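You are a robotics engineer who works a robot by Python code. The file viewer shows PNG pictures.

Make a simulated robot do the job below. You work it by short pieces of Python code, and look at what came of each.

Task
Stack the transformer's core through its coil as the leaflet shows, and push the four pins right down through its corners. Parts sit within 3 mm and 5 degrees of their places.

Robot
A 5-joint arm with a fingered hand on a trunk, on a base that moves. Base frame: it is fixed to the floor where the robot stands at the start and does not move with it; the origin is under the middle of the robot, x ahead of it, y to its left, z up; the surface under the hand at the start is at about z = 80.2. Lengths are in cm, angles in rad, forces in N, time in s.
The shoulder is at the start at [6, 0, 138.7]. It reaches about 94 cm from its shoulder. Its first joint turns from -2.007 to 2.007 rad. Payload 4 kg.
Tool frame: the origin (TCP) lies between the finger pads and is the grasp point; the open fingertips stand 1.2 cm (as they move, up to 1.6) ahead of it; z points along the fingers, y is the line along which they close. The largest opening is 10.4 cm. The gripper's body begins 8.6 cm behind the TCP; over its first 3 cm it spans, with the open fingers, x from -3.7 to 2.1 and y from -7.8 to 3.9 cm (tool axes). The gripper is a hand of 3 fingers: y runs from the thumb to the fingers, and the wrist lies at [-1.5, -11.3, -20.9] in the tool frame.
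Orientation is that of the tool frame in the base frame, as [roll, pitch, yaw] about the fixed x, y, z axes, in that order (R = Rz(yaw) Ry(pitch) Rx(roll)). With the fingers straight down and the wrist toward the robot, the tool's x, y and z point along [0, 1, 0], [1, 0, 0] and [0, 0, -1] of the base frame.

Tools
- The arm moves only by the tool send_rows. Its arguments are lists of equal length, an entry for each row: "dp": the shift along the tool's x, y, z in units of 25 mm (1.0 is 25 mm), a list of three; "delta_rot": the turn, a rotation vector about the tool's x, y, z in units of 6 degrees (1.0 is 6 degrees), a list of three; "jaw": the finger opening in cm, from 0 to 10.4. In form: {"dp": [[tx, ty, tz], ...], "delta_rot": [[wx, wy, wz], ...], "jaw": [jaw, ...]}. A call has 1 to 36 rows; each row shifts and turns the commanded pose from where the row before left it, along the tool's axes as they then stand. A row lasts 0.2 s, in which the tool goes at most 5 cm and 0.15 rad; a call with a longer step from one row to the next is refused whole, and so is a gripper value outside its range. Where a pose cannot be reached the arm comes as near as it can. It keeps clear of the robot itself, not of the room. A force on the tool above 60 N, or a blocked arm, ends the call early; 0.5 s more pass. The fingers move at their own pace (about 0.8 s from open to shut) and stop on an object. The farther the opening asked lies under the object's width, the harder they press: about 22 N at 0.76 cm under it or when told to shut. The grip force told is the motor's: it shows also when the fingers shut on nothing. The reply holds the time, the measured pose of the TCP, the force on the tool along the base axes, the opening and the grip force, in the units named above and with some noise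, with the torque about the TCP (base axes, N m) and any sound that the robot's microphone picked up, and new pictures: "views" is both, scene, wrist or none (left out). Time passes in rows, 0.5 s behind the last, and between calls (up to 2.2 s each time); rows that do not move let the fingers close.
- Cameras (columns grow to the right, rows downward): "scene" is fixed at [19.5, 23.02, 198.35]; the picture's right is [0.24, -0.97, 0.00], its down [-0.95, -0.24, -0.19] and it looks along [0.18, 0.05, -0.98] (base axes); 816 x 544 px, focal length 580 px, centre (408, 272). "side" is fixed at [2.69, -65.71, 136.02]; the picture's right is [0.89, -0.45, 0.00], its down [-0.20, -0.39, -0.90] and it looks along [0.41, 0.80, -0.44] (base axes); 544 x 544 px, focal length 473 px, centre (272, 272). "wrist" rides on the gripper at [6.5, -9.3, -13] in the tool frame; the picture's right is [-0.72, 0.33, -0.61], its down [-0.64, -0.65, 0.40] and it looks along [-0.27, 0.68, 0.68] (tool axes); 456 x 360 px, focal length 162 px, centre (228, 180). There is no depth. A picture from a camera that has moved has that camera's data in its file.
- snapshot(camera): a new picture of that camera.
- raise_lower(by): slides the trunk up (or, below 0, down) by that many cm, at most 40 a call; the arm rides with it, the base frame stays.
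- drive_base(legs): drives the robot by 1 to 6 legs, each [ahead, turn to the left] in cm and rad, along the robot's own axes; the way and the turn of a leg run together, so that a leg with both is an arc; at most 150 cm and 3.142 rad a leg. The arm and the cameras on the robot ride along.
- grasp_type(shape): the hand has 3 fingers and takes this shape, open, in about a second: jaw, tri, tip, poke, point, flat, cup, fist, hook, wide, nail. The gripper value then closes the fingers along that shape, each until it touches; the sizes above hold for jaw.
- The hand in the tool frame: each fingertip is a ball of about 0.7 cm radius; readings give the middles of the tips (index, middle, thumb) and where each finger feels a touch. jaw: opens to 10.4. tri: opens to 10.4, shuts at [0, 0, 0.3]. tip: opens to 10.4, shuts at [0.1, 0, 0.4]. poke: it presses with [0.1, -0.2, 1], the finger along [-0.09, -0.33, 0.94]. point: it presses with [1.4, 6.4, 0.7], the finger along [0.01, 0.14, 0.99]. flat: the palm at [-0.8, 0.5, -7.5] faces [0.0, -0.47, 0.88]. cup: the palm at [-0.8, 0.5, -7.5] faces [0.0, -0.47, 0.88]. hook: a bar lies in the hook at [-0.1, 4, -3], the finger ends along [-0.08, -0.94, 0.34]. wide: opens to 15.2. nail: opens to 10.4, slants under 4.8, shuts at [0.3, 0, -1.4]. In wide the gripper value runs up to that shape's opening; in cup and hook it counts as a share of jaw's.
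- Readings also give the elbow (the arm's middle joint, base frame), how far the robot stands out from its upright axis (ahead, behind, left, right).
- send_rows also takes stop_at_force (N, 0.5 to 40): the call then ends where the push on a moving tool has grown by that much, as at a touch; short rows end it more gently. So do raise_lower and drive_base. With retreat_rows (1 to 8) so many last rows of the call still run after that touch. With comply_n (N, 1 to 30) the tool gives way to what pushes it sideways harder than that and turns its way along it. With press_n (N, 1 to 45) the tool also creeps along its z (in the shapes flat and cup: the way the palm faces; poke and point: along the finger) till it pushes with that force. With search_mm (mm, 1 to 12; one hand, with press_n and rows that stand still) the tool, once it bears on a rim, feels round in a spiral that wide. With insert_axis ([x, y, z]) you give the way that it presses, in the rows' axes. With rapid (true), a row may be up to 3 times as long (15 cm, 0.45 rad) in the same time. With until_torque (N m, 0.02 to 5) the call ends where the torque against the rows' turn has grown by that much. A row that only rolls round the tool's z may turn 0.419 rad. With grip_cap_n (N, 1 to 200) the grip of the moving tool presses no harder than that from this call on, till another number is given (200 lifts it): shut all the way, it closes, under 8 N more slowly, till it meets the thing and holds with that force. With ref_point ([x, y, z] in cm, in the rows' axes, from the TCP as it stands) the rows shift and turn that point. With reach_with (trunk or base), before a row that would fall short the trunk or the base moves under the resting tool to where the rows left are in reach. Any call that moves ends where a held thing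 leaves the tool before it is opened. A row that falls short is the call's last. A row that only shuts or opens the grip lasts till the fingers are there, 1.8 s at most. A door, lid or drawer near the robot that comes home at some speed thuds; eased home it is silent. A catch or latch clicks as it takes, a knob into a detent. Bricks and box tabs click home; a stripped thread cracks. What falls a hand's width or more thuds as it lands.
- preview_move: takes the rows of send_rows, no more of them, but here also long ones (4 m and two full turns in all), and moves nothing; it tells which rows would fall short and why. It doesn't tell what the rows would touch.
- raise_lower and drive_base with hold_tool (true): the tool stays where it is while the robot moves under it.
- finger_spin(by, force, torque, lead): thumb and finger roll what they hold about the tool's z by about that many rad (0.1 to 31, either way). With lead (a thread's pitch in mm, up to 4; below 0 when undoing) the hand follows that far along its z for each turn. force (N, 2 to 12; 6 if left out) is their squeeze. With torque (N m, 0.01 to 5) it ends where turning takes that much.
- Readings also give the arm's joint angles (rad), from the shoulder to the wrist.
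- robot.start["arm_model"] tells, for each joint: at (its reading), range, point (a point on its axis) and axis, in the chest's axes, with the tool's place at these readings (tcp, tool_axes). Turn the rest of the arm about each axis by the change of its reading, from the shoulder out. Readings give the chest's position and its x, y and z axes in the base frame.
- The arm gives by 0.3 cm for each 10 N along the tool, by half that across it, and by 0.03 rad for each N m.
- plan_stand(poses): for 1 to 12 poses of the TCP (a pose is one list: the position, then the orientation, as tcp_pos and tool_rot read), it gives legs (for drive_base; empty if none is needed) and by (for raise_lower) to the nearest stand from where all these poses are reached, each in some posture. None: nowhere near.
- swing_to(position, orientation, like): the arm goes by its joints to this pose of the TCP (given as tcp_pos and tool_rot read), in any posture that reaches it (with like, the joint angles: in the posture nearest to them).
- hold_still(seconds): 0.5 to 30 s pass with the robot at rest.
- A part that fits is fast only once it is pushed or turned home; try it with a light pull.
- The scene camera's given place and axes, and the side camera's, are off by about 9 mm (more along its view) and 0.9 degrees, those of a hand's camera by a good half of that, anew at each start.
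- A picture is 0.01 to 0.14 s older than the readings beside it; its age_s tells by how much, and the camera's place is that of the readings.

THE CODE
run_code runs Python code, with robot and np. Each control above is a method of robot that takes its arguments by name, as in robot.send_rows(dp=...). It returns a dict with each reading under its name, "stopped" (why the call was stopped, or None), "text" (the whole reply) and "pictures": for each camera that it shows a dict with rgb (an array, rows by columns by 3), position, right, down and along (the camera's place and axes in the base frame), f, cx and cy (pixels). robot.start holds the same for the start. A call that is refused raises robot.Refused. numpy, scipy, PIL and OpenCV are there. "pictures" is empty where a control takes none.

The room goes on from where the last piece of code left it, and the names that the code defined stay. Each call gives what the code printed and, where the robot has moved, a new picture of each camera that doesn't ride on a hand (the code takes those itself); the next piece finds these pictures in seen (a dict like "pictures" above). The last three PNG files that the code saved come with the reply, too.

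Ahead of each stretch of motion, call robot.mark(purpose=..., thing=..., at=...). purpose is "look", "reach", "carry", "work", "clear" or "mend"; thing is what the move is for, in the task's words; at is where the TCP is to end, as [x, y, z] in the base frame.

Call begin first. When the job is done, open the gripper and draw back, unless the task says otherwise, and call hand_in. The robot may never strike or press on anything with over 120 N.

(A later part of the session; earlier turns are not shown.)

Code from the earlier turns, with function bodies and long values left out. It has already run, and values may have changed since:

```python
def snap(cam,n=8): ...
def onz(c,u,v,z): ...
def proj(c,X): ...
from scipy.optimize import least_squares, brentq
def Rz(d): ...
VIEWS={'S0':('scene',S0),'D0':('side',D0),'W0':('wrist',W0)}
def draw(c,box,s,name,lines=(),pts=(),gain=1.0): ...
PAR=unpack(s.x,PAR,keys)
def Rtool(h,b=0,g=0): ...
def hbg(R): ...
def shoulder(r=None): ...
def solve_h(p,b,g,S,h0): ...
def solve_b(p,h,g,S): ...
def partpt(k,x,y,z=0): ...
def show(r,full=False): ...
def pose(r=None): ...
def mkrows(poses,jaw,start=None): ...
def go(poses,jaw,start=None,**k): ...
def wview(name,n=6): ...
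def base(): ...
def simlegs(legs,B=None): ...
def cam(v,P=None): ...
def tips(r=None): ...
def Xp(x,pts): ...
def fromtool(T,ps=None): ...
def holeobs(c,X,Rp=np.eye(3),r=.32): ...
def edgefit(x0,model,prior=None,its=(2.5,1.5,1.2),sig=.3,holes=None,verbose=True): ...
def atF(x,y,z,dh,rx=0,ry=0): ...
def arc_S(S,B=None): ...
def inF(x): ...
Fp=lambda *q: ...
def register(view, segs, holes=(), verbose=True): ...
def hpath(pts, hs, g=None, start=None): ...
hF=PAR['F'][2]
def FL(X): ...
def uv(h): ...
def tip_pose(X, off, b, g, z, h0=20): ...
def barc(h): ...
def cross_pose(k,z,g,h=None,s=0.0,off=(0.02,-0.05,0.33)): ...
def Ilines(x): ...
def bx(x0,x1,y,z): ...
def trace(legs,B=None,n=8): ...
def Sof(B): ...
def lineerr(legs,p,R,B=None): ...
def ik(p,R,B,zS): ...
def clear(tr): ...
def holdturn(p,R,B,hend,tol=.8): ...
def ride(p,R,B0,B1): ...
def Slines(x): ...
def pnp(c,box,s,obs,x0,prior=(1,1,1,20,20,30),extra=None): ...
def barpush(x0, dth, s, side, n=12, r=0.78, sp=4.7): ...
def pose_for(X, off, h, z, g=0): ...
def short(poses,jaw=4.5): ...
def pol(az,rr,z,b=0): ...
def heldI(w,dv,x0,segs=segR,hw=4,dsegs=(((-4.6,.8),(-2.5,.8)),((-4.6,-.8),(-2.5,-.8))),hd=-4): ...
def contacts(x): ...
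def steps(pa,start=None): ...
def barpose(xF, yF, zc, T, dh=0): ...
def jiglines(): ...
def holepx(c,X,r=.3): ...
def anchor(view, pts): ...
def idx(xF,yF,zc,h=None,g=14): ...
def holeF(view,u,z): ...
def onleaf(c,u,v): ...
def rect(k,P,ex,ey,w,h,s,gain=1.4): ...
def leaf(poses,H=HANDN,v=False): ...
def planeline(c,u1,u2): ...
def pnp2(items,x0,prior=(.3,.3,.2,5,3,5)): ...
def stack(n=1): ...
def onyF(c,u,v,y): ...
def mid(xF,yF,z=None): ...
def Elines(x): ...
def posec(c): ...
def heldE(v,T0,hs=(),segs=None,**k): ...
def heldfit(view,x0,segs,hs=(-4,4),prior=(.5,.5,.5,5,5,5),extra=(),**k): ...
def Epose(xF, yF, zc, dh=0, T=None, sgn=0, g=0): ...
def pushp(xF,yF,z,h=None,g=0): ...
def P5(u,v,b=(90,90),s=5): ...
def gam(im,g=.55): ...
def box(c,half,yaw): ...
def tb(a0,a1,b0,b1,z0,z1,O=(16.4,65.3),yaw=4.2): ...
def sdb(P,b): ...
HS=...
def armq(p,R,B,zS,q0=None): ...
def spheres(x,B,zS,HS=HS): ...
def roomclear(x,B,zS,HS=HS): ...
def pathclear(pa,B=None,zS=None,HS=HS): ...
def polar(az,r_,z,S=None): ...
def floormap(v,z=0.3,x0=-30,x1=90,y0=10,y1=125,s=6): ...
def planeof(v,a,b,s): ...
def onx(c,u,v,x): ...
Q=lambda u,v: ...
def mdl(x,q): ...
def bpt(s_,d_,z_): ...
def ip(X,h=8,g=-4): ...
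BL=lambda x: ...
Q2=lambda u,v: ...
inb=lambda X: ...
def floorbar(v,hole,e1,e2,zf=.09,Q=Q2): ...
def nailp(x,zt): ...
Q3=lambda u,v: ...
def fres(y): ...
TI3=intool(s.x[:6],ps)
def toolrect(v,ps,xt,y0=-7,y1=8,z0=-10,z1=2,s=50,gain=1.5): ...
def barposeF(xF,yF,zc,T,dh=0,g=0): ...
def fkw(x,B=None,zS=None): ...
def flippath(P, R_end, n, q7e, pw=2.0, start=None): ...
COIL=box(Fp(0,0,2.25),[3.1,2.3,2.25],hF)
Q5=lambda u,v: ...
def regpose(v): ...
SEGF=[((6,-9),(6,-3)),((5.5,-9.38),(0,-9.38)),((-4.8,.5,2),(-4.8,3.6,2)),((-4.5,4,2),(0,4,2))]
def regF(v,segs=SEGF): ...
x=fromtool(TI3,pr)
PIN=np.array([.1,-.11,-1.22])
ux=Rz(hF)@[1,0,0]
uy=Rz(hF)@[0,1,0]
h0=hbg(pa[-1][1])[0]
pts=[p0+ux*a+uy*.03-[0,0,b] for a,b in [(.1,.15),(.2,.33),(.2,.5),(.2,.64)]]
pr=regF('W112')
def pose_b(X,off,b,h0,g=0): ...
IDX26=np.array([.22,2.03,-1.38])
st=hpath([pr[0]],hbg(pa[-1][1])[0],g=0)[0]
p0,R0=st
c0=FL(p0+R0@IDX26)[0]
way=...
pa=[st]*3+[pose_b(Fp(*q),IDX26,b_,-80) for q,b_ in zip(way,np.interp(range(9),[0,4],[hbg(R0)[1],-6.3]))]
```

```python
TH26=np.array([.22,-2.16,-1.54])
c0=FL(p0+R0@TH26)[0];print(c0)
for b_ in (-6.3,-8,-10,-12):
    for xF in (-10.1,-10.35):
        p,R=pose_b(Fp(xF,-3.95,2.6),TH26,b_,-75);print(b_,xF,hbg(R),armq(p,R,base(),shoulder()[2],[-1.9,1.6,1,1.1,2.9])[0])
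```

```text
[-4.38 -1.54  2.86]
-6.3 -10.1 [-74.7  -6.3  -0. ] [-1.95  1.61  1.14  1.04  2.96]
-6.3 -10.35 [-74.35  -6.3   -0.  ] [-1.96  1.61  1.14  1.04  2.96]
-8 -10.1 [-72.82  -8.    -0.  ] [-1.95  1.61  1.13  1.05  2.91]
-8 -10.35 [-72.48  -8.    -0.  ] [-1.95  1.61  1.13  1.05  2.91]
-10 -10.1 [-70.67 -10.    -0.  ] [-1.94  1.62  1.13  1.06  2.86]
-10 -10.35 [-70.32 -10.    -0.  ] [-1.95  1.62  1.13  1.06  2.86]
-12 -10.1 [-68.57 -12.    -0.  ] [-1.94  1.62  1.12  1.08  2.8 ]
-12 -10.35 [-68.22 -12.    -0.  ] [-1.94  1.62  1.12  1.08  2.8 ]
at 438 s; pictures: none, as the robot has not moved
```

```python
pa=hpath([p0+[0,0,z_] for z_ in (.4,1.1,1.7,2.0)],hbg(R0)[0],g=0)
r=go(pa,2.6,start=st,stop_at_force=2.5)
r=show(robot.drive_base(legs=[[0,0.125]]))
wview('W114',8);VIEWS['D114']=('side',snap('side',12))
draw(cam('W114'),(60,70,290,300),4.5,'w.png',lines=Ilines(atF(-4.35,-3.57,3,3.8))[:1]+stack(2)+jiglines()[:1],gain=1.3)
print(FL(tips()))
```

```text
stop: None | t 439.8 tcp [25.96, 40.78, 86.64] hbg [-83.02  -5.67  -0.43] F [-0.5, 0.1, -0.1] T [0.0, 0.0, 0.0] open 2.65 grip 0.1
   q [-1.827, 1.597, 0.0, 1.061, 0.0, 1.143, 2.983] base [18.76, -0.1, -0.263] S [ 24.67  -1.44 141.75] tips [[0.17, 1.93, -1.36], [-0.93, -0.39, -4.67], [0.22, -2.16, -1.54]] {"joints allow a turn about the tool's z of": [0.0, 0.0]}
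   err pos [0.03 0.22 0.09] rot(deg) [-0.42 -0.15 -0.14] con -0.0007
stop: None | t 440.9 tcp [20.64, 41.17, 86.67] hbg [-75.69  -5.56  -0.43] F [-0.3, 0.0, 0.3] T [0.02, 0.01, -0.03] open 2.65 grip 0.0
   q [-1.829, 1.597, 0.0, 1.063, 0.0, 1.14, 2.983] base [19.05, 0.37, -0.128] S [ 24.84  -0.69 141.75] tips [[0.17, 1.93, -1.36], [-0.93, -0.39, -4.67], [0.22, -2.16, -1.54]] {}
[[ -9.24  -4.56   4.82]
 [-10.41  -2.38   8.2 ]
 [ -9.89  -0.52   4.96]]
at 441 s; pictures: scene, side, w.png
```

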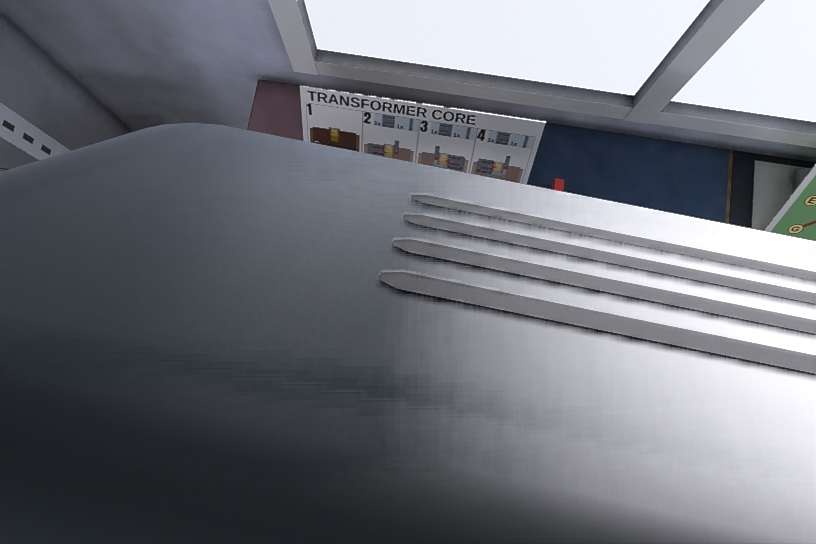

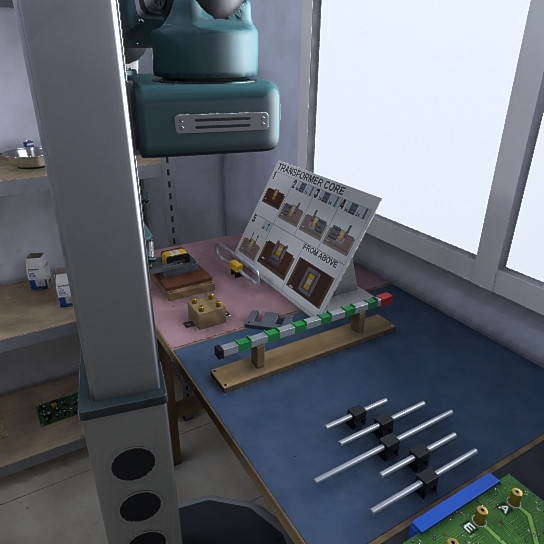

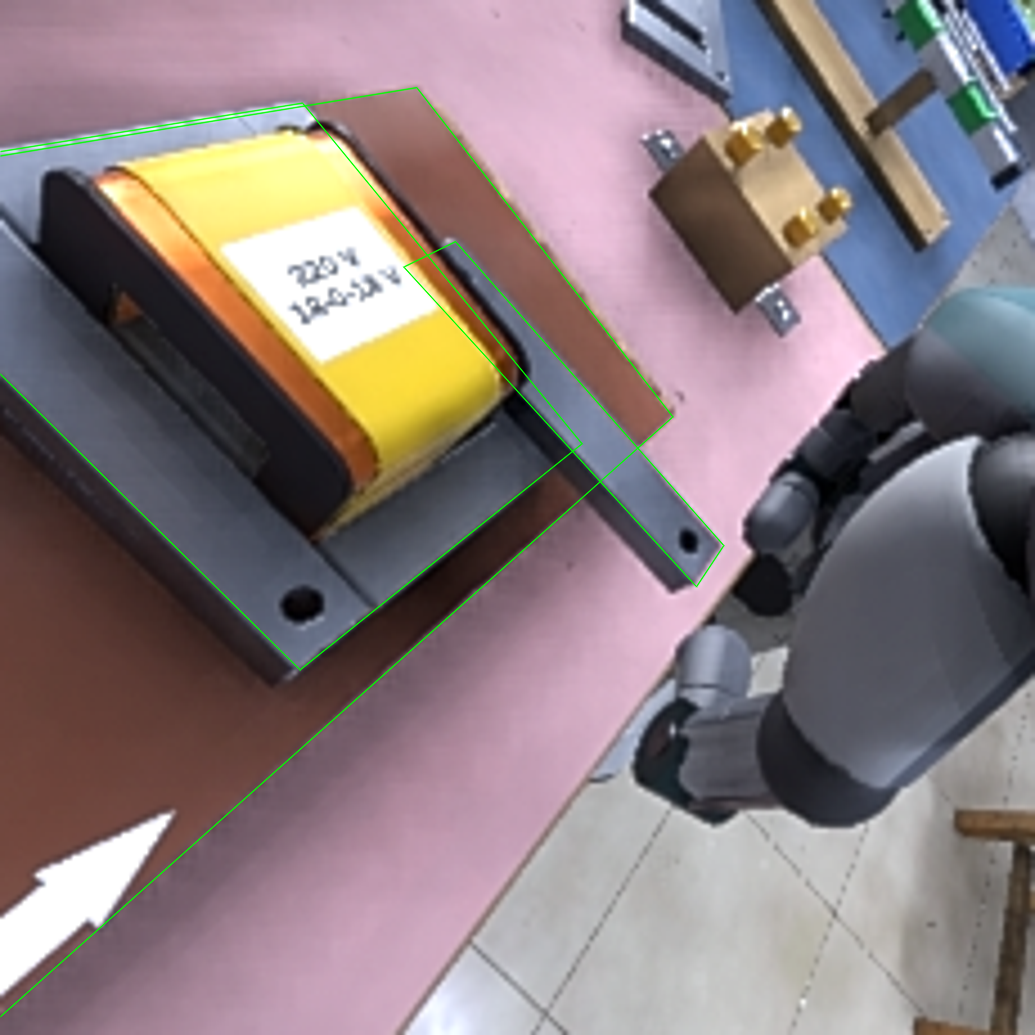

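```python
register('W114',[((6,-9),(6,-5)),((5.5,-9.38),(-5,-9.38)),((-4.8,-2,2),(-4.8,3.6,2)),((-4.5,4,2),(1,4,2)),((-6,0),(-6,7))],holes=[(-3.99,3.21,2)]);pr=regpose('W114');print(pr[0],pose()[0])
hn_=holeF('W114',(60+688/4.5,70+540/4.5),3);print(hn_)
c=cam('W114');m=lambda y:[(c,*Xp(atF(y[0],y[1],3,y[2]),[a,b])) for a,b in [((-4.6,-.8,0),(4.5,-.8,0)),((-4.6,.8,0),(0,.8,0)),((-4.8,-.8,0),(-4.8,.8,0))]]
yb3=edgefit(np.array([-4.33,-3.57,3.8]),m,np.array([.3,.3,3]),holes=lambda y:[(c,Xp(atF(y[0],y[1],3,y[2]),(-4,0,0))[0])],its=(1.5,1.2))
ne=yb3[:2]-4.8*np.array([np.cos(np.radians(yb3[2])),np.sin(np.radians(yb3[2]))]);print('near end',ne)
IDX26=np.array([.2,1.98,-1.37])
st=hpath([pr[0]],hbg(pr[1])[0],g=0)[0]
yy=lambda x_:ne[1]+(x_+.7-ne[0])*(-3.3-ne[1])/(-4.8-ne[0])
way=[(-9.9,ne[1]-.35,4.65),(-10.4,ne[1]-.1,4.1),(-10.5,ne[1]-.05,3.3),(-10.4,ne[1]-.05,2.65)]+[(x_,yy(x_),2.6) for x_ in (-9.95,-9.5,-9,-8.5,-8,-7.6)]
pa=[pose_b(Fp(*q),IDX26,-5.8,-75) for q in way]
print(steps(pa,st),robot.preview_move(**mkrows(pa,2.6,st))['text'][:100])
```

```text
fit [-0.009, -0.069, 0.115, -0.002, -0.103, -0.441] +- [0.04 0.05 0.03 0.11 0.13 0.14]
 seg res [0.07, 0.08, 0.1, 0.03, -0.2] [array([0.14, 0.39])]
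[20.8  41.07 86.55] [20.64 41.17 86.67]
[-8.23 -3.87  2.99]
fit [-4.229, -3.603, 3.66] +- [0.01 0.02 0.3 ]
 seg res [0.07, -0.1, -0.06] [array([-0.04, -0.07])]
near end [-9.02 -3.91]
(10, np.float64(1.01), np.float64(0.021)) every row is in reach
fingertips at the last pose, as now bent (base frame): [[22.9, 40.5, 85.9], [2
at 441 s; pictures: scene, side
```

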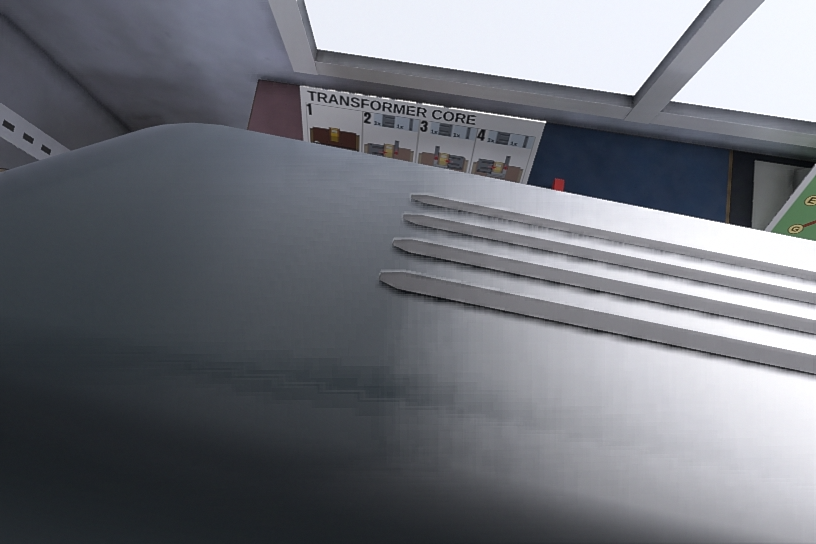

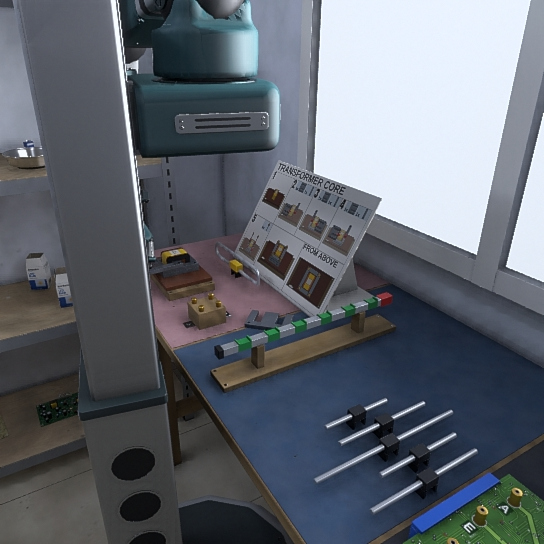

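```python
way=[(-9.85,ne[1]-.15,4.65),(-10.35,ne[1]+.25,4.1),(-10.45,ne[1]+.35,3.4),(-10.35,ne[1]+.37,2.85)]+[(x_,yy(x_)+.4,2.78) for x_ in (-9.95,-9.5,-9,-8.5,-8,-7.6)]
pa=[pose_b(Fp(*q),IDX26,-5.8,-75) for q in way]
r=go(pa,2.6,start=st,stop_at_force=3)
wview('W115',8);VIEWS['D115']=('side',snap('side',12))
draw(cam('W115'),(90,80,290,280),5,'w.png',lines=Ilines(atF(-2.1,-3.45,3,2.5))[:1]+stack(2),gain=1.3)
draw(cam('D115'),(135,220,225,300),12,'d.png',gain=1.3)
print(FL(tips()))
```

```text
stop: None | t 444.0 tcp [21.99, 42.71, 84.53] hbg [-77.75  -5.44  -0.43] F [-0.9, 0.4, 0.2] T [-0.01, -0.01, -0.01] open 2.65 grip 0.1
   q [-1.792, 1.703, 0.0, 0.881, 0.0, 1.216, 2.981] base [19.04, 0.37, -0.13] S [ 24.79  -0.7  141.75] tips [[0.17, 1.93, -1.36], [-0.93, -0.39, -4.67], [0.22, -2.16, -1.54]] {"joints allow a turn about the tool's z of": [0.0, 0.0]}
   err pos [-0.2  -0.01 -0.11] rot(deg) [-0.35 -0.44 -0.08] con -0.0017
[[-7.85 -3.14  2.68]
 [-8.95 -0.93  6.06]
 [-8.36  0.92  2.83]]
at 444 s; pictures: scene, side, w.png, d.png
```

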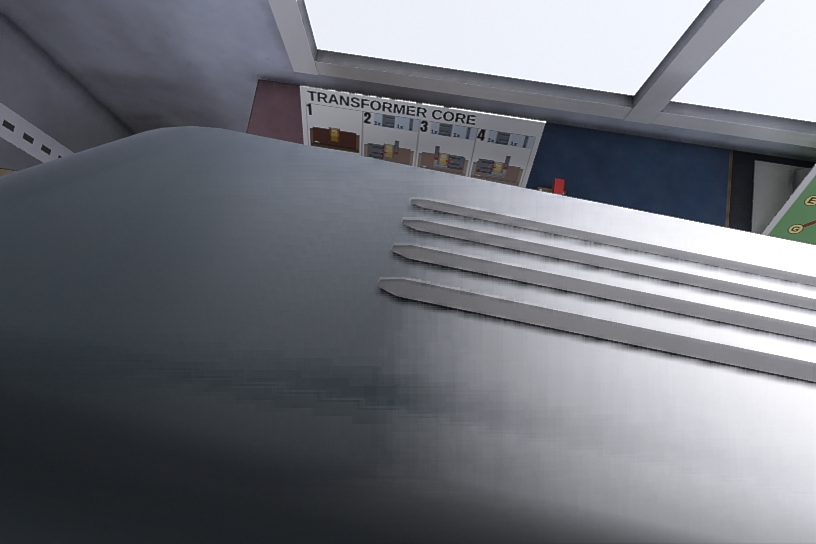

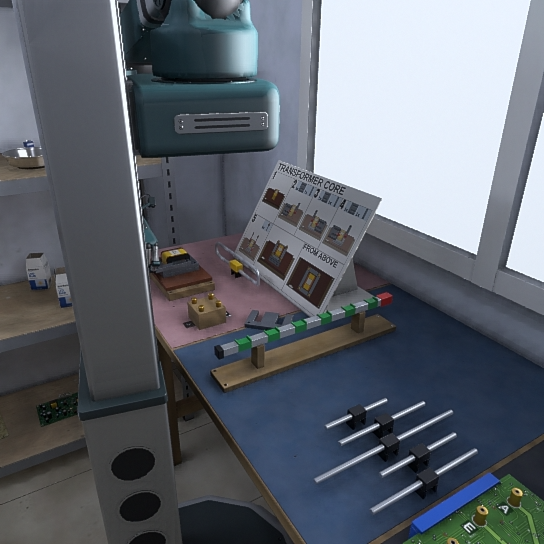

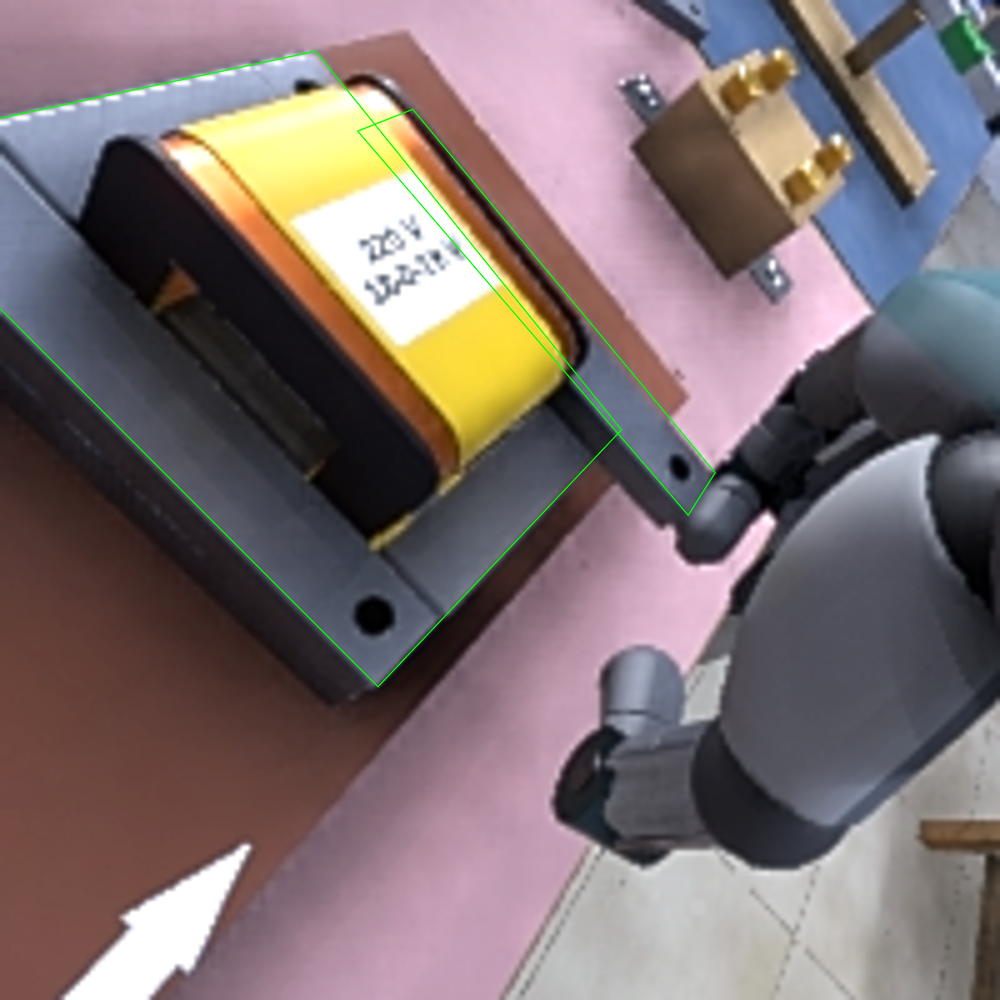

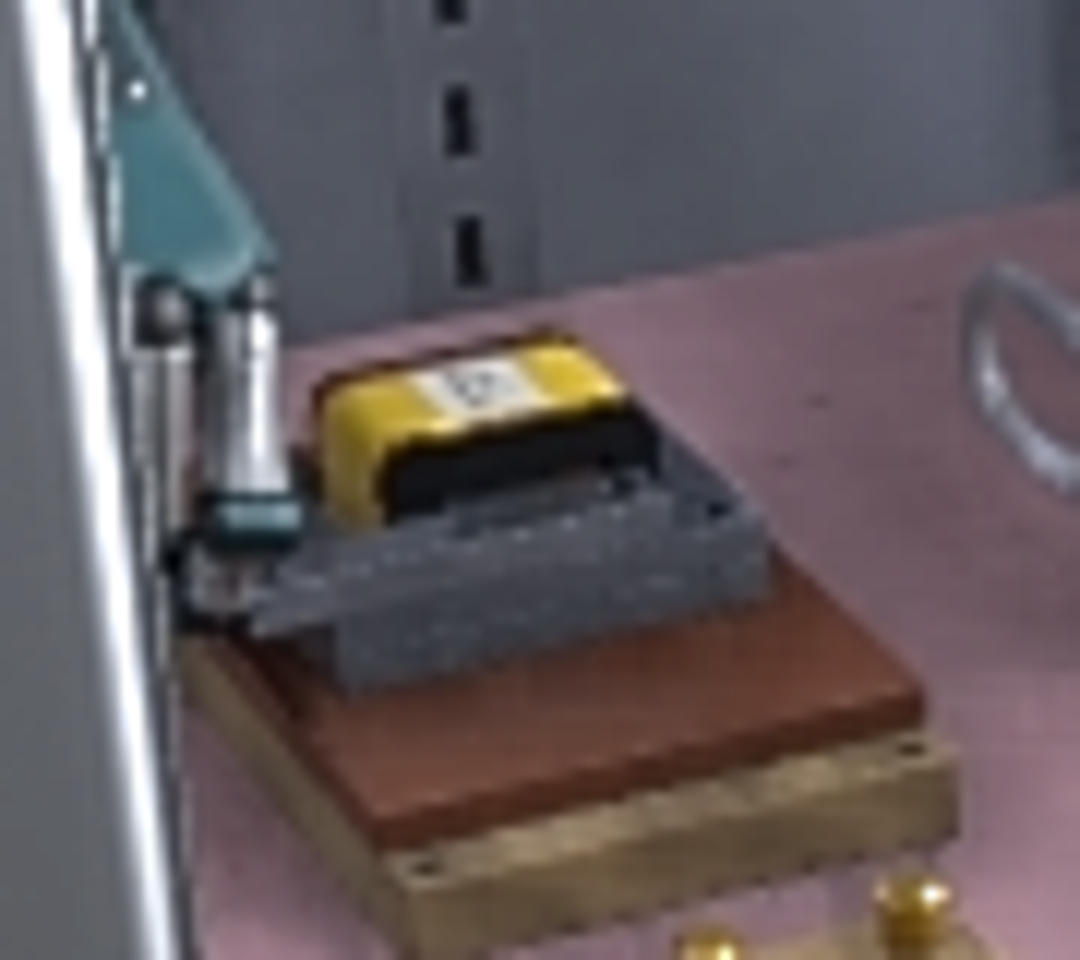

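```python
def regB(v):
    register(v,[((6,-9),(6,-7.5)),((5.5,-9.38),(-5,-9.38)),((-4.8,-2,2),(-4.8,3.6,2)),((-4.5,4,2),(1,4,2)),((-6,0),(-6,7))],holes=[(-3.99,3.21,2)]);return regpose(v)
pr=regB('W115');print(FL(pr[0]+pr[1]@IDX26))
def fitI3(v,y0,inner=(-4.6,-2)):
    c=cam(v);m=lambda y:[(c,*Xp(atF(y[0],y[1],3,y[2]),[a,b])) for a,b in [((-4.4,-.8,0),(-1.2,-.8,0)),((inner[0],.8,0),(inner[1],.8,0))]]
    return edgefit(np.array(y0),m,np.array([.3,.3,3]),holes=lambda y:[(c,Xp(atF(y[0],y[1],3,y[2]),(-4,0,0))[0])],its=(1.5,1.2))
yb3=fitI3('W115',[-2.1,-3.45,2.5]);print(holeF('W115',(90+679/5,80+467/5),3))
cs=cam('D115');X_=Xp(atF(yb3[0],yb3[1],3,yb3[2]),(4,0,0))[0];print(proj(cs,X_)[0]-holeobs(cs,X_),proj(cs,Fp(4.01,-3.2,2))[0]-holeobs(cs,Fp(4.01,-3.2,2)))
```

```text
fit [0.017, -0.044, 0.035, -0.061, 0.011, -0.091] +- [0.03 0.05 0.04 0.13 0.09 0.11]
 seg res [0.06, 0.03, 0.28, 0.05, -0.24] [array([-0.08,  0.19])]
[[-7.62 -3.21  2.75]]
fit [-2.132, -3.368, 3.75] +- [0.02 0.06 1.  ]
 seg res [0.13, -0.02] [array([-0.06,  0.05])]
[-6.13 -3.65  2.99]
[1.07 2.33] [0.47 0.1 ]
at 444 s; pictures: none, as the robot has not moved
```

```python
st=pa[-1];q0=np.array(way[-1])
way=[tuple(q0+t*np.array([2.06,.46,0])) for t in (.18,.4,.62,.82,.94,1)]
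pa=[pose_b(Fp(*q),IDX26,-5.8,-75) for q in way]
r=go(pa,2.6,start=st,stop_at_force=3)
wview('W116',8);VIEWS['D116']=('side',snap('side',12))
pr=regB('W116');print(FL(pr[0]+pr[1]@IDX26))
draw(cam('W116'),(110,80,290,260),5.5,'w.png',lines=Ilines(atF(0,-3.2,3,0))[:1]+stack(2),gain=1.3)
draw(cam('D116'),(135,220,225,300),12,'d.png',gain=1.3)
```

```text
stop: None | t 445.5 tcp [24.14, 43.49, 84.69] hbg [-80.66  -5.44  -0.6 ] F [-0.3, 0.1, 0.3] T [0.0, 0.01, -0.04] open 2.65 grip 0.1
   q [-1.744, 1.723, 0.0, 0.834, 0.0, 1.246, 2.985] base [19.04, 0.37, -0.13] S [ 24.8   -0.7  141.75] tips [[0.17, 1.93, -1.36], [-0.93, -0.39, -4.67], [0.22, -2.16, -1.54]] {'touch': [[0.74, 2.63, -1.61], None, None], "joints allow a turn about the tool's z of": [0.0, 0.0]}
   err pos [-0.17  0.13  0.05] rot(deg) [-0.54 -0.45 -0.11] con -0.0015
fit [0.074, 0.017, 0.048, -0.044, -0.03, -0.058] +- [0.03 0.04 0.03 0.12 0.1  0.09]
 seg res [0.01, 0.03, 0.09, 0.06, -0.09] [array([-0.23,  0.16])]
[[-5.58 -2.75  2.79]]
at 446 s; pictures: scene, side, w.png, d.png
```

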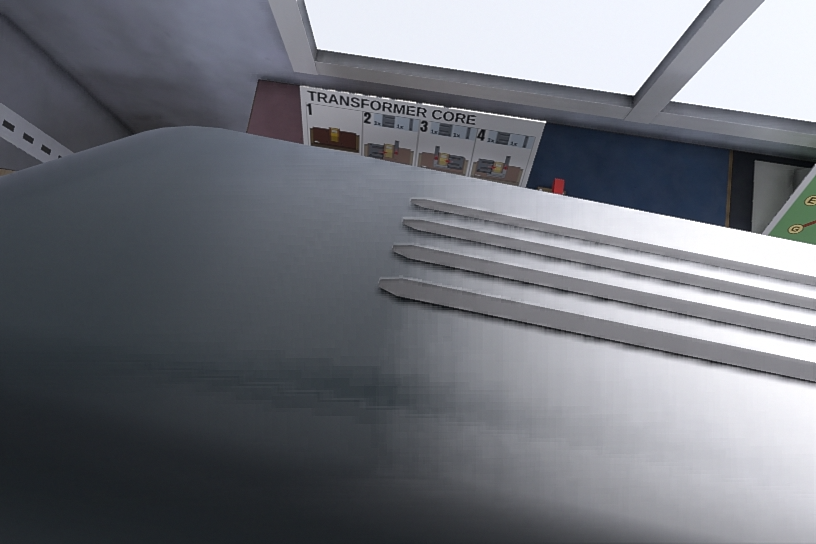

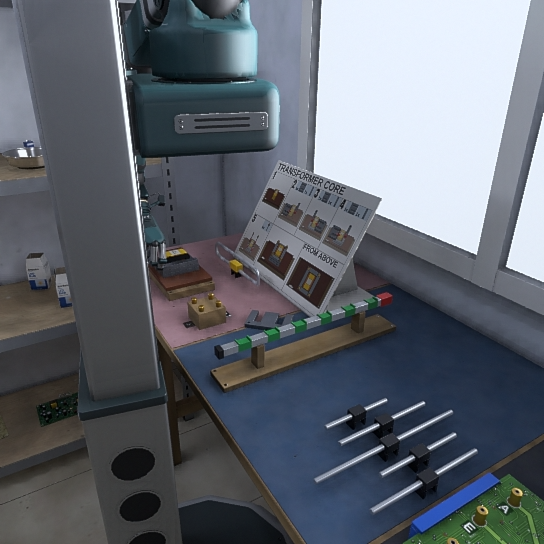

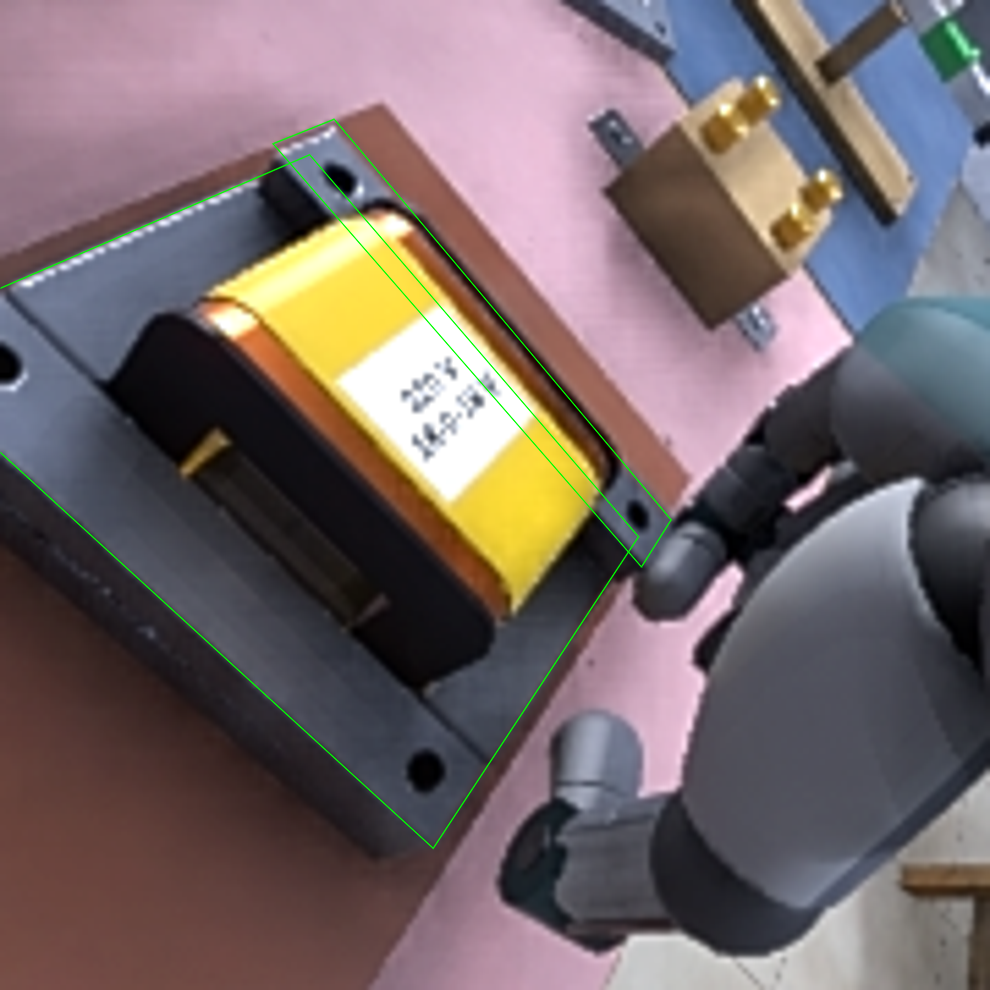

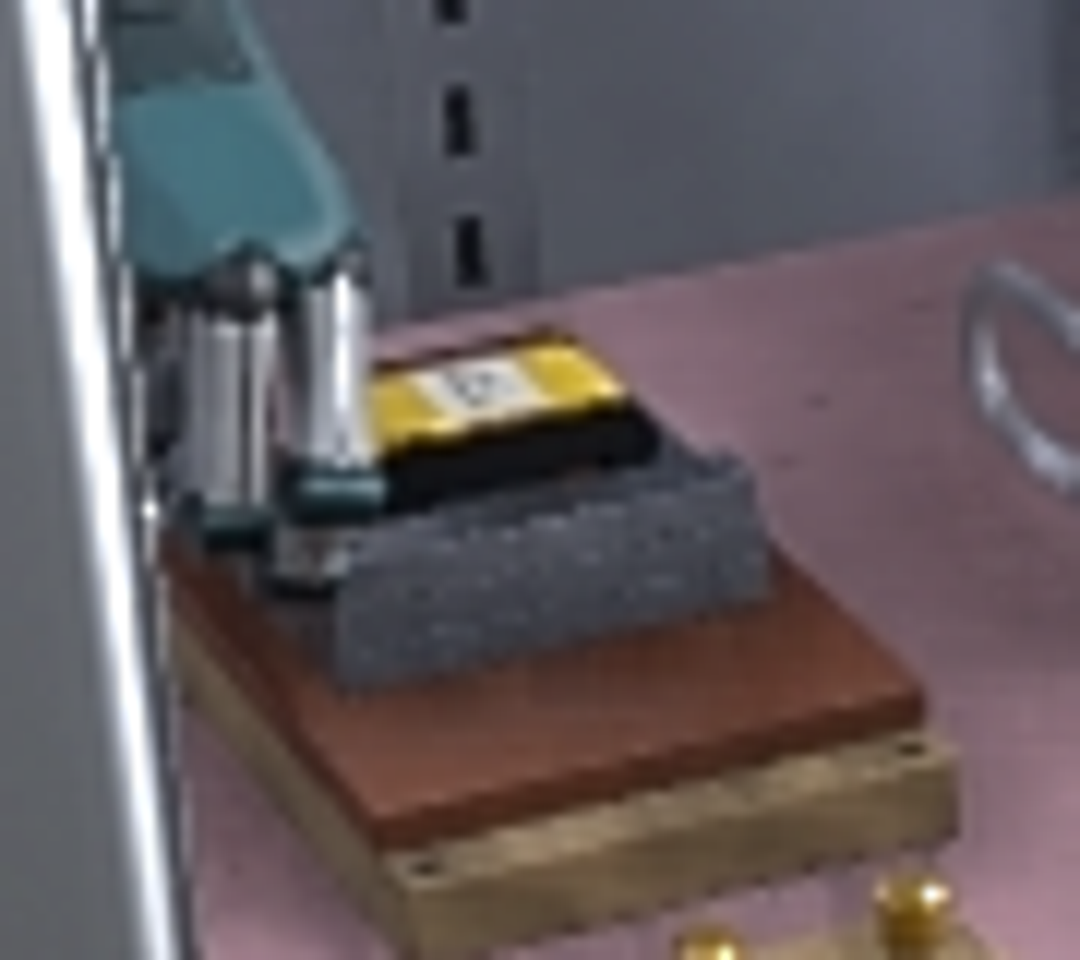

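```python
Q55=lambda u,v:(110+u/5.5,80+v/5.5)
print(holeF('W116',Q55(340,179),3),holeF('W116',Q55(638,514),3),holeF('W116',Q55(426,771),2),holeF('W116',Q55(2,360),2))
register('W116',[((6,-9),(6,-7.5)),((5.5,-9.38),(-5,-9.38)),((-4.8,-2,2),(-4.8,3.6,2)),((-4.5,4,2),(1,4,2)),((-6,0),(-6,7))],holes=[(-3.99,3.21,2),(4.04,3.2,2)])
print(holeF('W116',Q55(340,179),3),holeF('W116',Q55(638,514),3),holeF('W116',Q55(426,771),2),holeF('W116',Q55(2,360),2))
```

```text
[ 3.87 -3.11  2.99] [-4.14 -3.31  2.99] [-4.    3.18  1.99] [4.02 3.21 1.99]
fit [0.086, -0.011, 0.028, -0.132, -0.053, -0.033] +- [0.03 0.03 0.02 0.09 0.1  0.08]
 seg res [0.0, 0.04, 0.1, 0.03, -0.1] [array([-0.21,  0.17]), array([ 0.04, -0.07])]
[ 3.88 -3.13  2.99] [-4.15 -3.32  2.99] [-4.    3.18  1.99] [4.04 3.2  1.99]
at 446 s; pictures: none, as the robot has not moved
```

```python
st=pa[-1];q0=np.array(way[-1])
way=[tuple(q0+t*np.array([.15,.12,0])) for t in (.6,1)]
pa=[pose_b(Fp(*q),IDX26,-5.8,-75) for q in way]
r=go(pa,2.6,start=st,stop_at_force=3)
wview('W117',8)
register('W117',[((6,-9),(6,-7.5)),((5.5,-9.38),(-5,-9.38)),((-4.8,-2,2),(-4.8,3.6,2)),((-4.5,4,2),(1,4,2)),((-6,0),(-6,7))],holes=[(-3.99,3.21,2),(4.04,3.2,2)])
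c=cam('W117')
for q in [(4,-3.2,3),(-4,-3.2,3),(-4,3.2,2),(4,3.2,2)]: print(holeF('W117',proj(c,Fp(*q))[0],q[2]))
draw(c,(110,80,290,260),5.5,'w.png',gain=1.3)
```

```text
stop: None | t 446.4 tcp [24.43, 43.49, 84.71] hbg [-80.84  -5.62  -0.55] F [-0.4, -0.1, -0.5] T [-0.01, 0.0, -0.03] open 2.65 grip 0.1
   q [-1.738, 1.723, 0.0, 0.831, 0.0, 1.25, 2.979] base [19.04, 0.37, -0.13] S [ 24.81  -0.7  141.75] tips [[0.17, 1.93, -1.36], [-0.93, -0.39, -4.67], [0.22, -2.16, -1.54]] {"joints allow a turn about the tool's z of": [0.0, 0.0]}
   err pos [-0.02 -0.01  0.07] rot(deg) [-0.51 -0.27 -0.1 ] con -0.0013
fit [0.054, -0.041, 0.085, -0.07, -0.175, -0.025] +- [0.04 0.03 0.02 0.08 0.12 0.07]
 seg res [0.02, 0.06, -0.06, 0.05, -0.05] [array([-0.13,  0.  ]), array([ 0.02, -0.03])]
[ 4.08 -3.14  2.99]
[-3.95 -3.23  2.99]
[-4.    3.2   1.99]
[4.04 3.2  1.99]
at 446 s; pictures: scene, side, w.png
```

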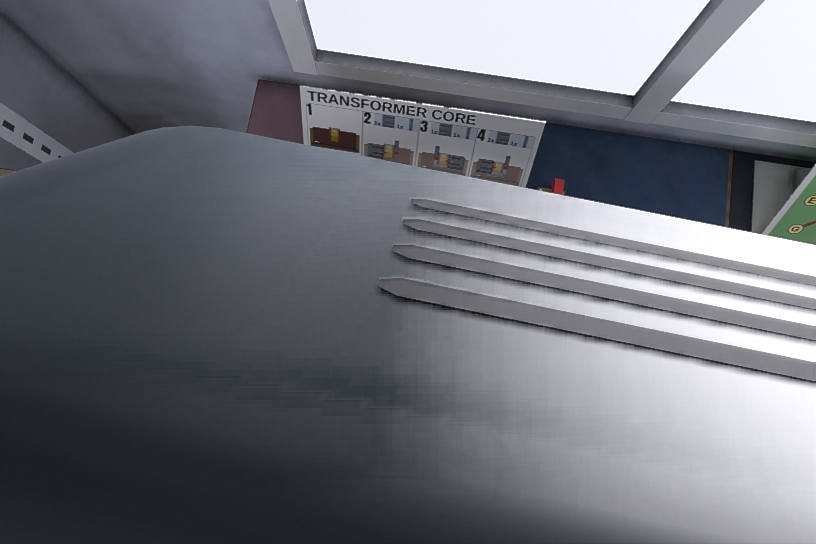

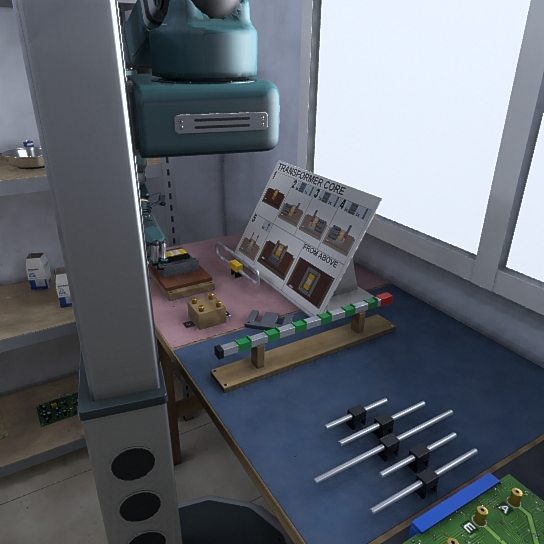

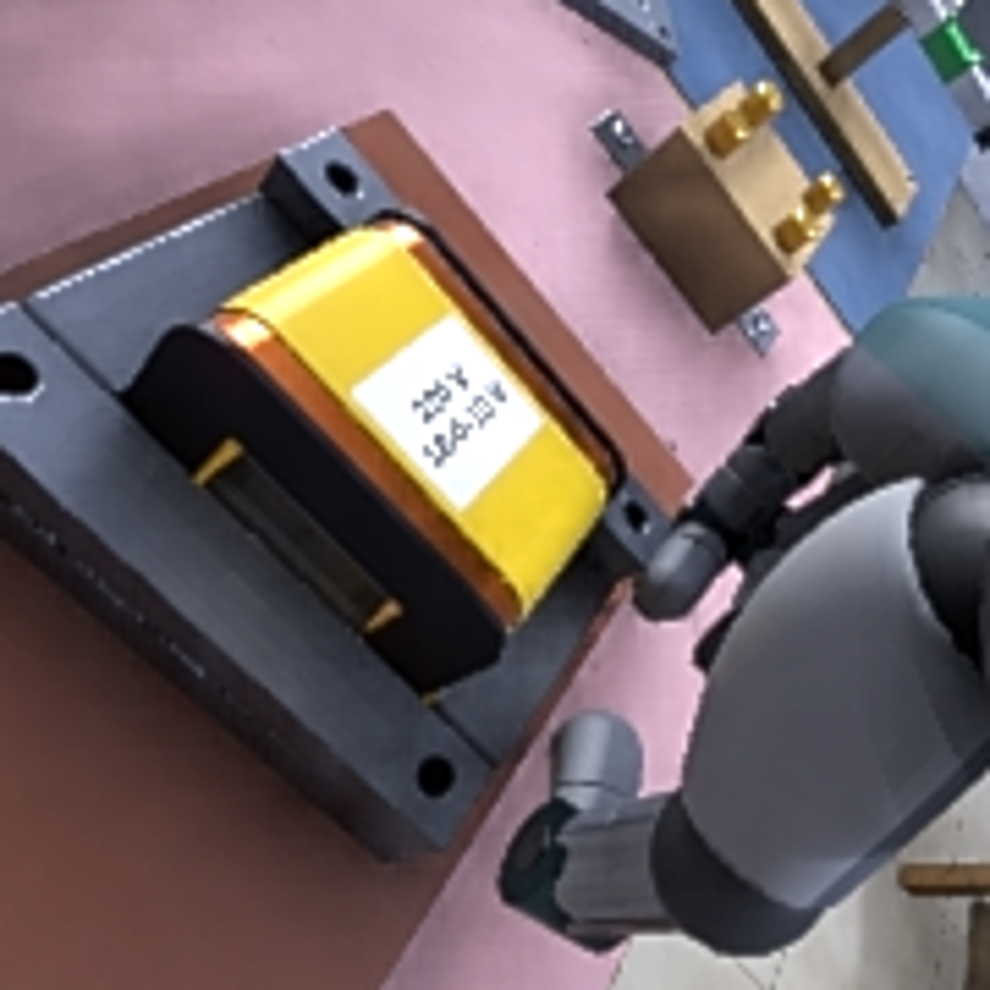

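```python
c=cam('S92')
hA=onz(c,*holeobs(c,partpt('E1b',-4,0)),81.2);hB=onz(c,*holeobs(c,partpt('E1b',4,0)),81.2);print(hA,hB,(hA+hB)/2,np.degrees(np.arctan2(*(hB-hA)[1::-1])),PAR['E1b'])
B0=base();print(B0)
def legs_to(C,hd):
    th=np.radians(hd-B0[2]);s=least_squares(lambda l:simlegs([[l[0],th],[l[1],0]],B0)[:2]-C,[-40,-10]).x;return [[s[0],th],[s[1],0]]
for C,hd in (((-10,39.5),-78),((-9,40),-75),((-11,40),-80)):
    lg=legs_to(C,hd);tr=trace(lg,n=10);B1=tr[-1];S1=np.r_[Sof(B1)[0],141.7];print(np.round(lg,2),B1,clear(tr))
    X=partpt('E1b',0,2.15);p=np.r_[X[:2],81.36];R=Rtool(-40,solve_b(p,-40,0,S1),0);print('  grasp',hbg(R),armq(p,R,B1,141.7))
    for yF in (6.8,3.4,4.7):
        p=Fp(0,yF,3.3);R=Rtool(hF+180,solve_b(p,hF+180,0,S1),0);print('  ins',yF,hbg(R),armq(p,R,B1,141.7,[-1.8,1.7,.8,1.2,-2.7]))
```

```text
[37.77 15.08 81.2 ] [43.89  9.92 81.2 ] [40.83 12.5  81.2 ] -40.11859336577397 [ 40.8   12.48 -39.94]
[18.88  0.12 -7.77]
[[-37.16  -1.23]
 [-16.     0.  ]] [-10.   39.5 -78. ] [5.27 5.95]
  grasp [-40.   12.7  -0. ] (array([-0.95,  1.62,  1.39, -0.55,  0.36]), np.float64(0.0012357938367469274))
  ins 6.8 [-175.83   20.38   -0.  ] (array([-1.87,  1.73,  0.8 ,  1.34, -2.59]), np.float64(0.0008260292206024893))
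  ins 3.4 [-175.83   16.05   -0.  ] (array([-1.79,  1.66,  0.96,  1.22, -2.7 ]), np.float64(0.0008442985091281002))
  ins 4.7 [-175.83   17.69   -0.  ] (array([-1.82,  1.68,  0.91,  1.26, -2.65]), np.float64(0.0008447241106684332))
[[-31.79  -1.17]
 [-20.75   0.  ]] [ -9.  40. -75.] [4.81 4.83]
  grasp [-40.    11.82  -0.  ] (array([-0.88,  1.62,  1.42, -0.57,  0.33]), np.float64(0.001399026140413477))
  ins 6.8 [-175.83   20.57   -0.  ] (array([-1.82,  1.69,  0.9 ,  1.27, -2.58]), np.float64(0.0008655389089931598))
  ins 3.4 [-175.83   16.07   -0.  ] (array([-1.73,  1.62,  1.05,  1.16, -2.7 ]), np.float64(0.000885000500599585))
  ins 4.7 [-175.83   17.78   -0.  ] (array([-1.77,  1.65,  1.  ,  1.2 , -2.65]), np.float64(0.0008865309395585778))
[[-40.83  -1.26]
 [-13.62   0.  ]] [-11.  40. -80.] [4.72 6.66]
  grasp [-40.    12.75  -0.  ] (array([-0.98,  1.64,  1.34, -0.51,  0.36]), np.float64(0.0011408248633415735))
  ins 6.8 [-175.83   19.03   -0.  ] (array([-1.88,  1.75,  0.75,  1.36, -2.62]), np.float64(0.0007987548953593949))
  ins 3.4 [-175.83   14.86   -0.  ] (array([-1.8 ,  1.67,  0.92,  1.24, -2.73]), np.float64(0.0008035047369583233))
  ins 4.7 [-175.83   16.44   -0.  ] (array([-1.83,  1.7 ,  0.86,  1.28, -2.69]), np.float64(0.0008042024683570498))
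at 446 s; pictures: none, as the robot has not moved
```

```python
for S_ in ((-18,34),(-21,34),(-24,34),(-21,32)):
    lg=[arc_S(S_)];tr=trace(lg,n=16);B1=tr[-1];zS=127;S1=np.r_[Sof(B1)[0],zS];print(S_,np.round(lg,2),B1,clear(tr))
    X=partpt('E1b',0,2.15);p=np.r_[X[:2],81.36];R=Rtool(-40,solve_b(p,-40,0,S1),0);print('  grasp',hbg(R),armq(p,R,B1,zS)[0])
    for yF in (6.5,5.6,3.4):
        p=Fp(0,yF,3.3);R=Rtool(hF+180,solve_b(p,hF+180,0,S1),0);print('  ins',yF,hbg(R),armq(p,R,B1,zS,[-1.8,1.7,.8,1.2,-2.7])[0])
```

```text
(-18, 34) [[-59.07  -1.37]] [-18.41  39.98 -86.03] [ 4.12 13.44]
  grasp [-40.    15.19  -0.  ] [-1.14  1.29  1.47 -0.31  0.42]
  ins 6.5 [-175.83   14.74   -0.  ] [-1.9   1.48  0.79  1.56 -2.73]
  ins 5.6 [-175.83   13.85   -0.  ] [-1.88  1.46  0.83  1.53 -2.75]
  ins 3.4 [-175.83   11.67   -0.  ] [-1.84  1.42  0.91  1.48 -2.81]
(-21, 34) [[-61.07  -1.27]] [-21.96  39.91 -80.73] [ 3.87 16.51]
  grasp [-40.    15.97  -0.  ] [-1.06  1.34  1.34 -0.23  0.44]
  ins 6.5 [-175.83   13.6    -0.  ] [-1.78  1.65  0.43  1.74 -2.76]
  ins 5.6 [-175.83   12.76   -0.  ] [-1.77  1.61  0.51  1.7  -2.78]
  ins 3.4 [-175.83   10.73   -0.  ] [-1.72  1.55  0.64  1.63 -2.84]
(-24, 34) [[-63.16  -1.19]] [-25.46  39.81 -75.89] [ 3.61 19.67]
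  grasp [-40.    16.69  -0.  ] [-0.99  1.4   1.2  -0.15  0.46]
  ins 6.5 [-175.83   12.59   -0.  ] [-1.68  1.74  0.22  1.81 -2.79]
  ins 5.6 [-175.83   11.81   -0.  ] [-1.66  1.75  0.22  1.81 -2.81]
  ins 3.4 [-175.83    9.9    -0.  ] [-1.62  1.75  0.22  1.82 -2.86]
(-21, 32) [[-59.43  -1.21]] [-22.33  37.84 -77.17] [ 5.85 17.59]
  grasp [-40.    17.38  -0.  ] [-1.03  1.33  1.37 -0.27  0.48]
  ins 6.5 [-175.83   15.41   -0.  ] [-1.76  1.76  0.22  1.85 -2.71]
  ins 5.6 [-175.83   14.57   -0.  ] [-1.74  1.76  0.22  1.85 -2.73]
  ins 3.4 [-175.83   12.53   -0.  ] [-1.7   1.61  0.5   1.7  -2.79]
at 446 s; pictures: none, as the robot has not moved
```

```python
p0,R0=pose();st=pa[-1];p0,R0=st
pe=polar(72,42,105.5);Re=Rtool(solve_h(pe,0,0,shoulder(),70),0,0)
pre=hpath([p0-.45*ux+[0,0,.1],p0-.9*ux+[0,0,1.2],p0-1.0*ux+[0,0,3.6],p0-.8*ux+[0,-.8,6.2]],hbg(R0)[0]+np.array([.6,1.3,1.5,1.8]),g=0)
fl,xe=flippath([p0+[1,-3,11],pe],Re,28,0,start=pre[-1]);pa=pre+fl;print(xe,steps(pa,st),robot.preview_move(**mkrows(pa,2.6,st))['text'][:100])
HA=np.vstack([HS[:,:3],[[.2,-4,-2.3],[.4,4,-3],[-1,2.6,-2.8]]])
print([round((sdb(p+HA@R.T,COIL)).min(),1) for p,R in pa],leaf(pa,HA))
lg=[arc_S((-19.5,33.8))];tr=trace(lg,n=12);print(lg,tr[-1],clear(tr),min([roomclear(xe,B_,shoulder()[2]) for B_ in tr]),leaf([ride(*pa[-1],base(),B_) for B_ in tr],HA),ride(*pa[-1],base(),tr[-1])[0])
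```

```text
[-1.36  0.83  2.33 -0.66  0.  ] (32, np.float64(2.72), np.float64(0.125)) every row is in reach
fingertips at the last pose, as now bent (base frame): [[38.0, 41.3, 107.0], [
[np.float64(3.1), np.float64(3.6), np.float64(4.9), np.float64(5.7), np.float64(5.9), np.float64(6.2), np.float64(6.7), np.float64(6.8), np.float64(6.9), np.float64(7.1), np.float64(7.2), np.float64(7.3), np.float64(7.2), np.float64(7.2), np.float64(7.2), np.float64(7.4), np.float64(7.6), np.float64(7.9), np.float64(8.3), np.float64(8.9), np.float64(9.5), np.float64(10.3), np.float64(11.2), np.float64(12.2), np.float64(13.2), np.float64(14.3), np.float64(15.3), np.float64(16.4), np.float64(17.3), np.float64(18.0), np.float64(18.4), np.float64(18.6)] 19.2
[array([-59.88,  -1.31])] [-20.23  39.75 -82.98] [ 4.18 15.04] (np.float64(24.1), 'top', 15) 20.9 [ 22.42  31.45 105.5 ]
at 446 s; pictures: scene, side
```

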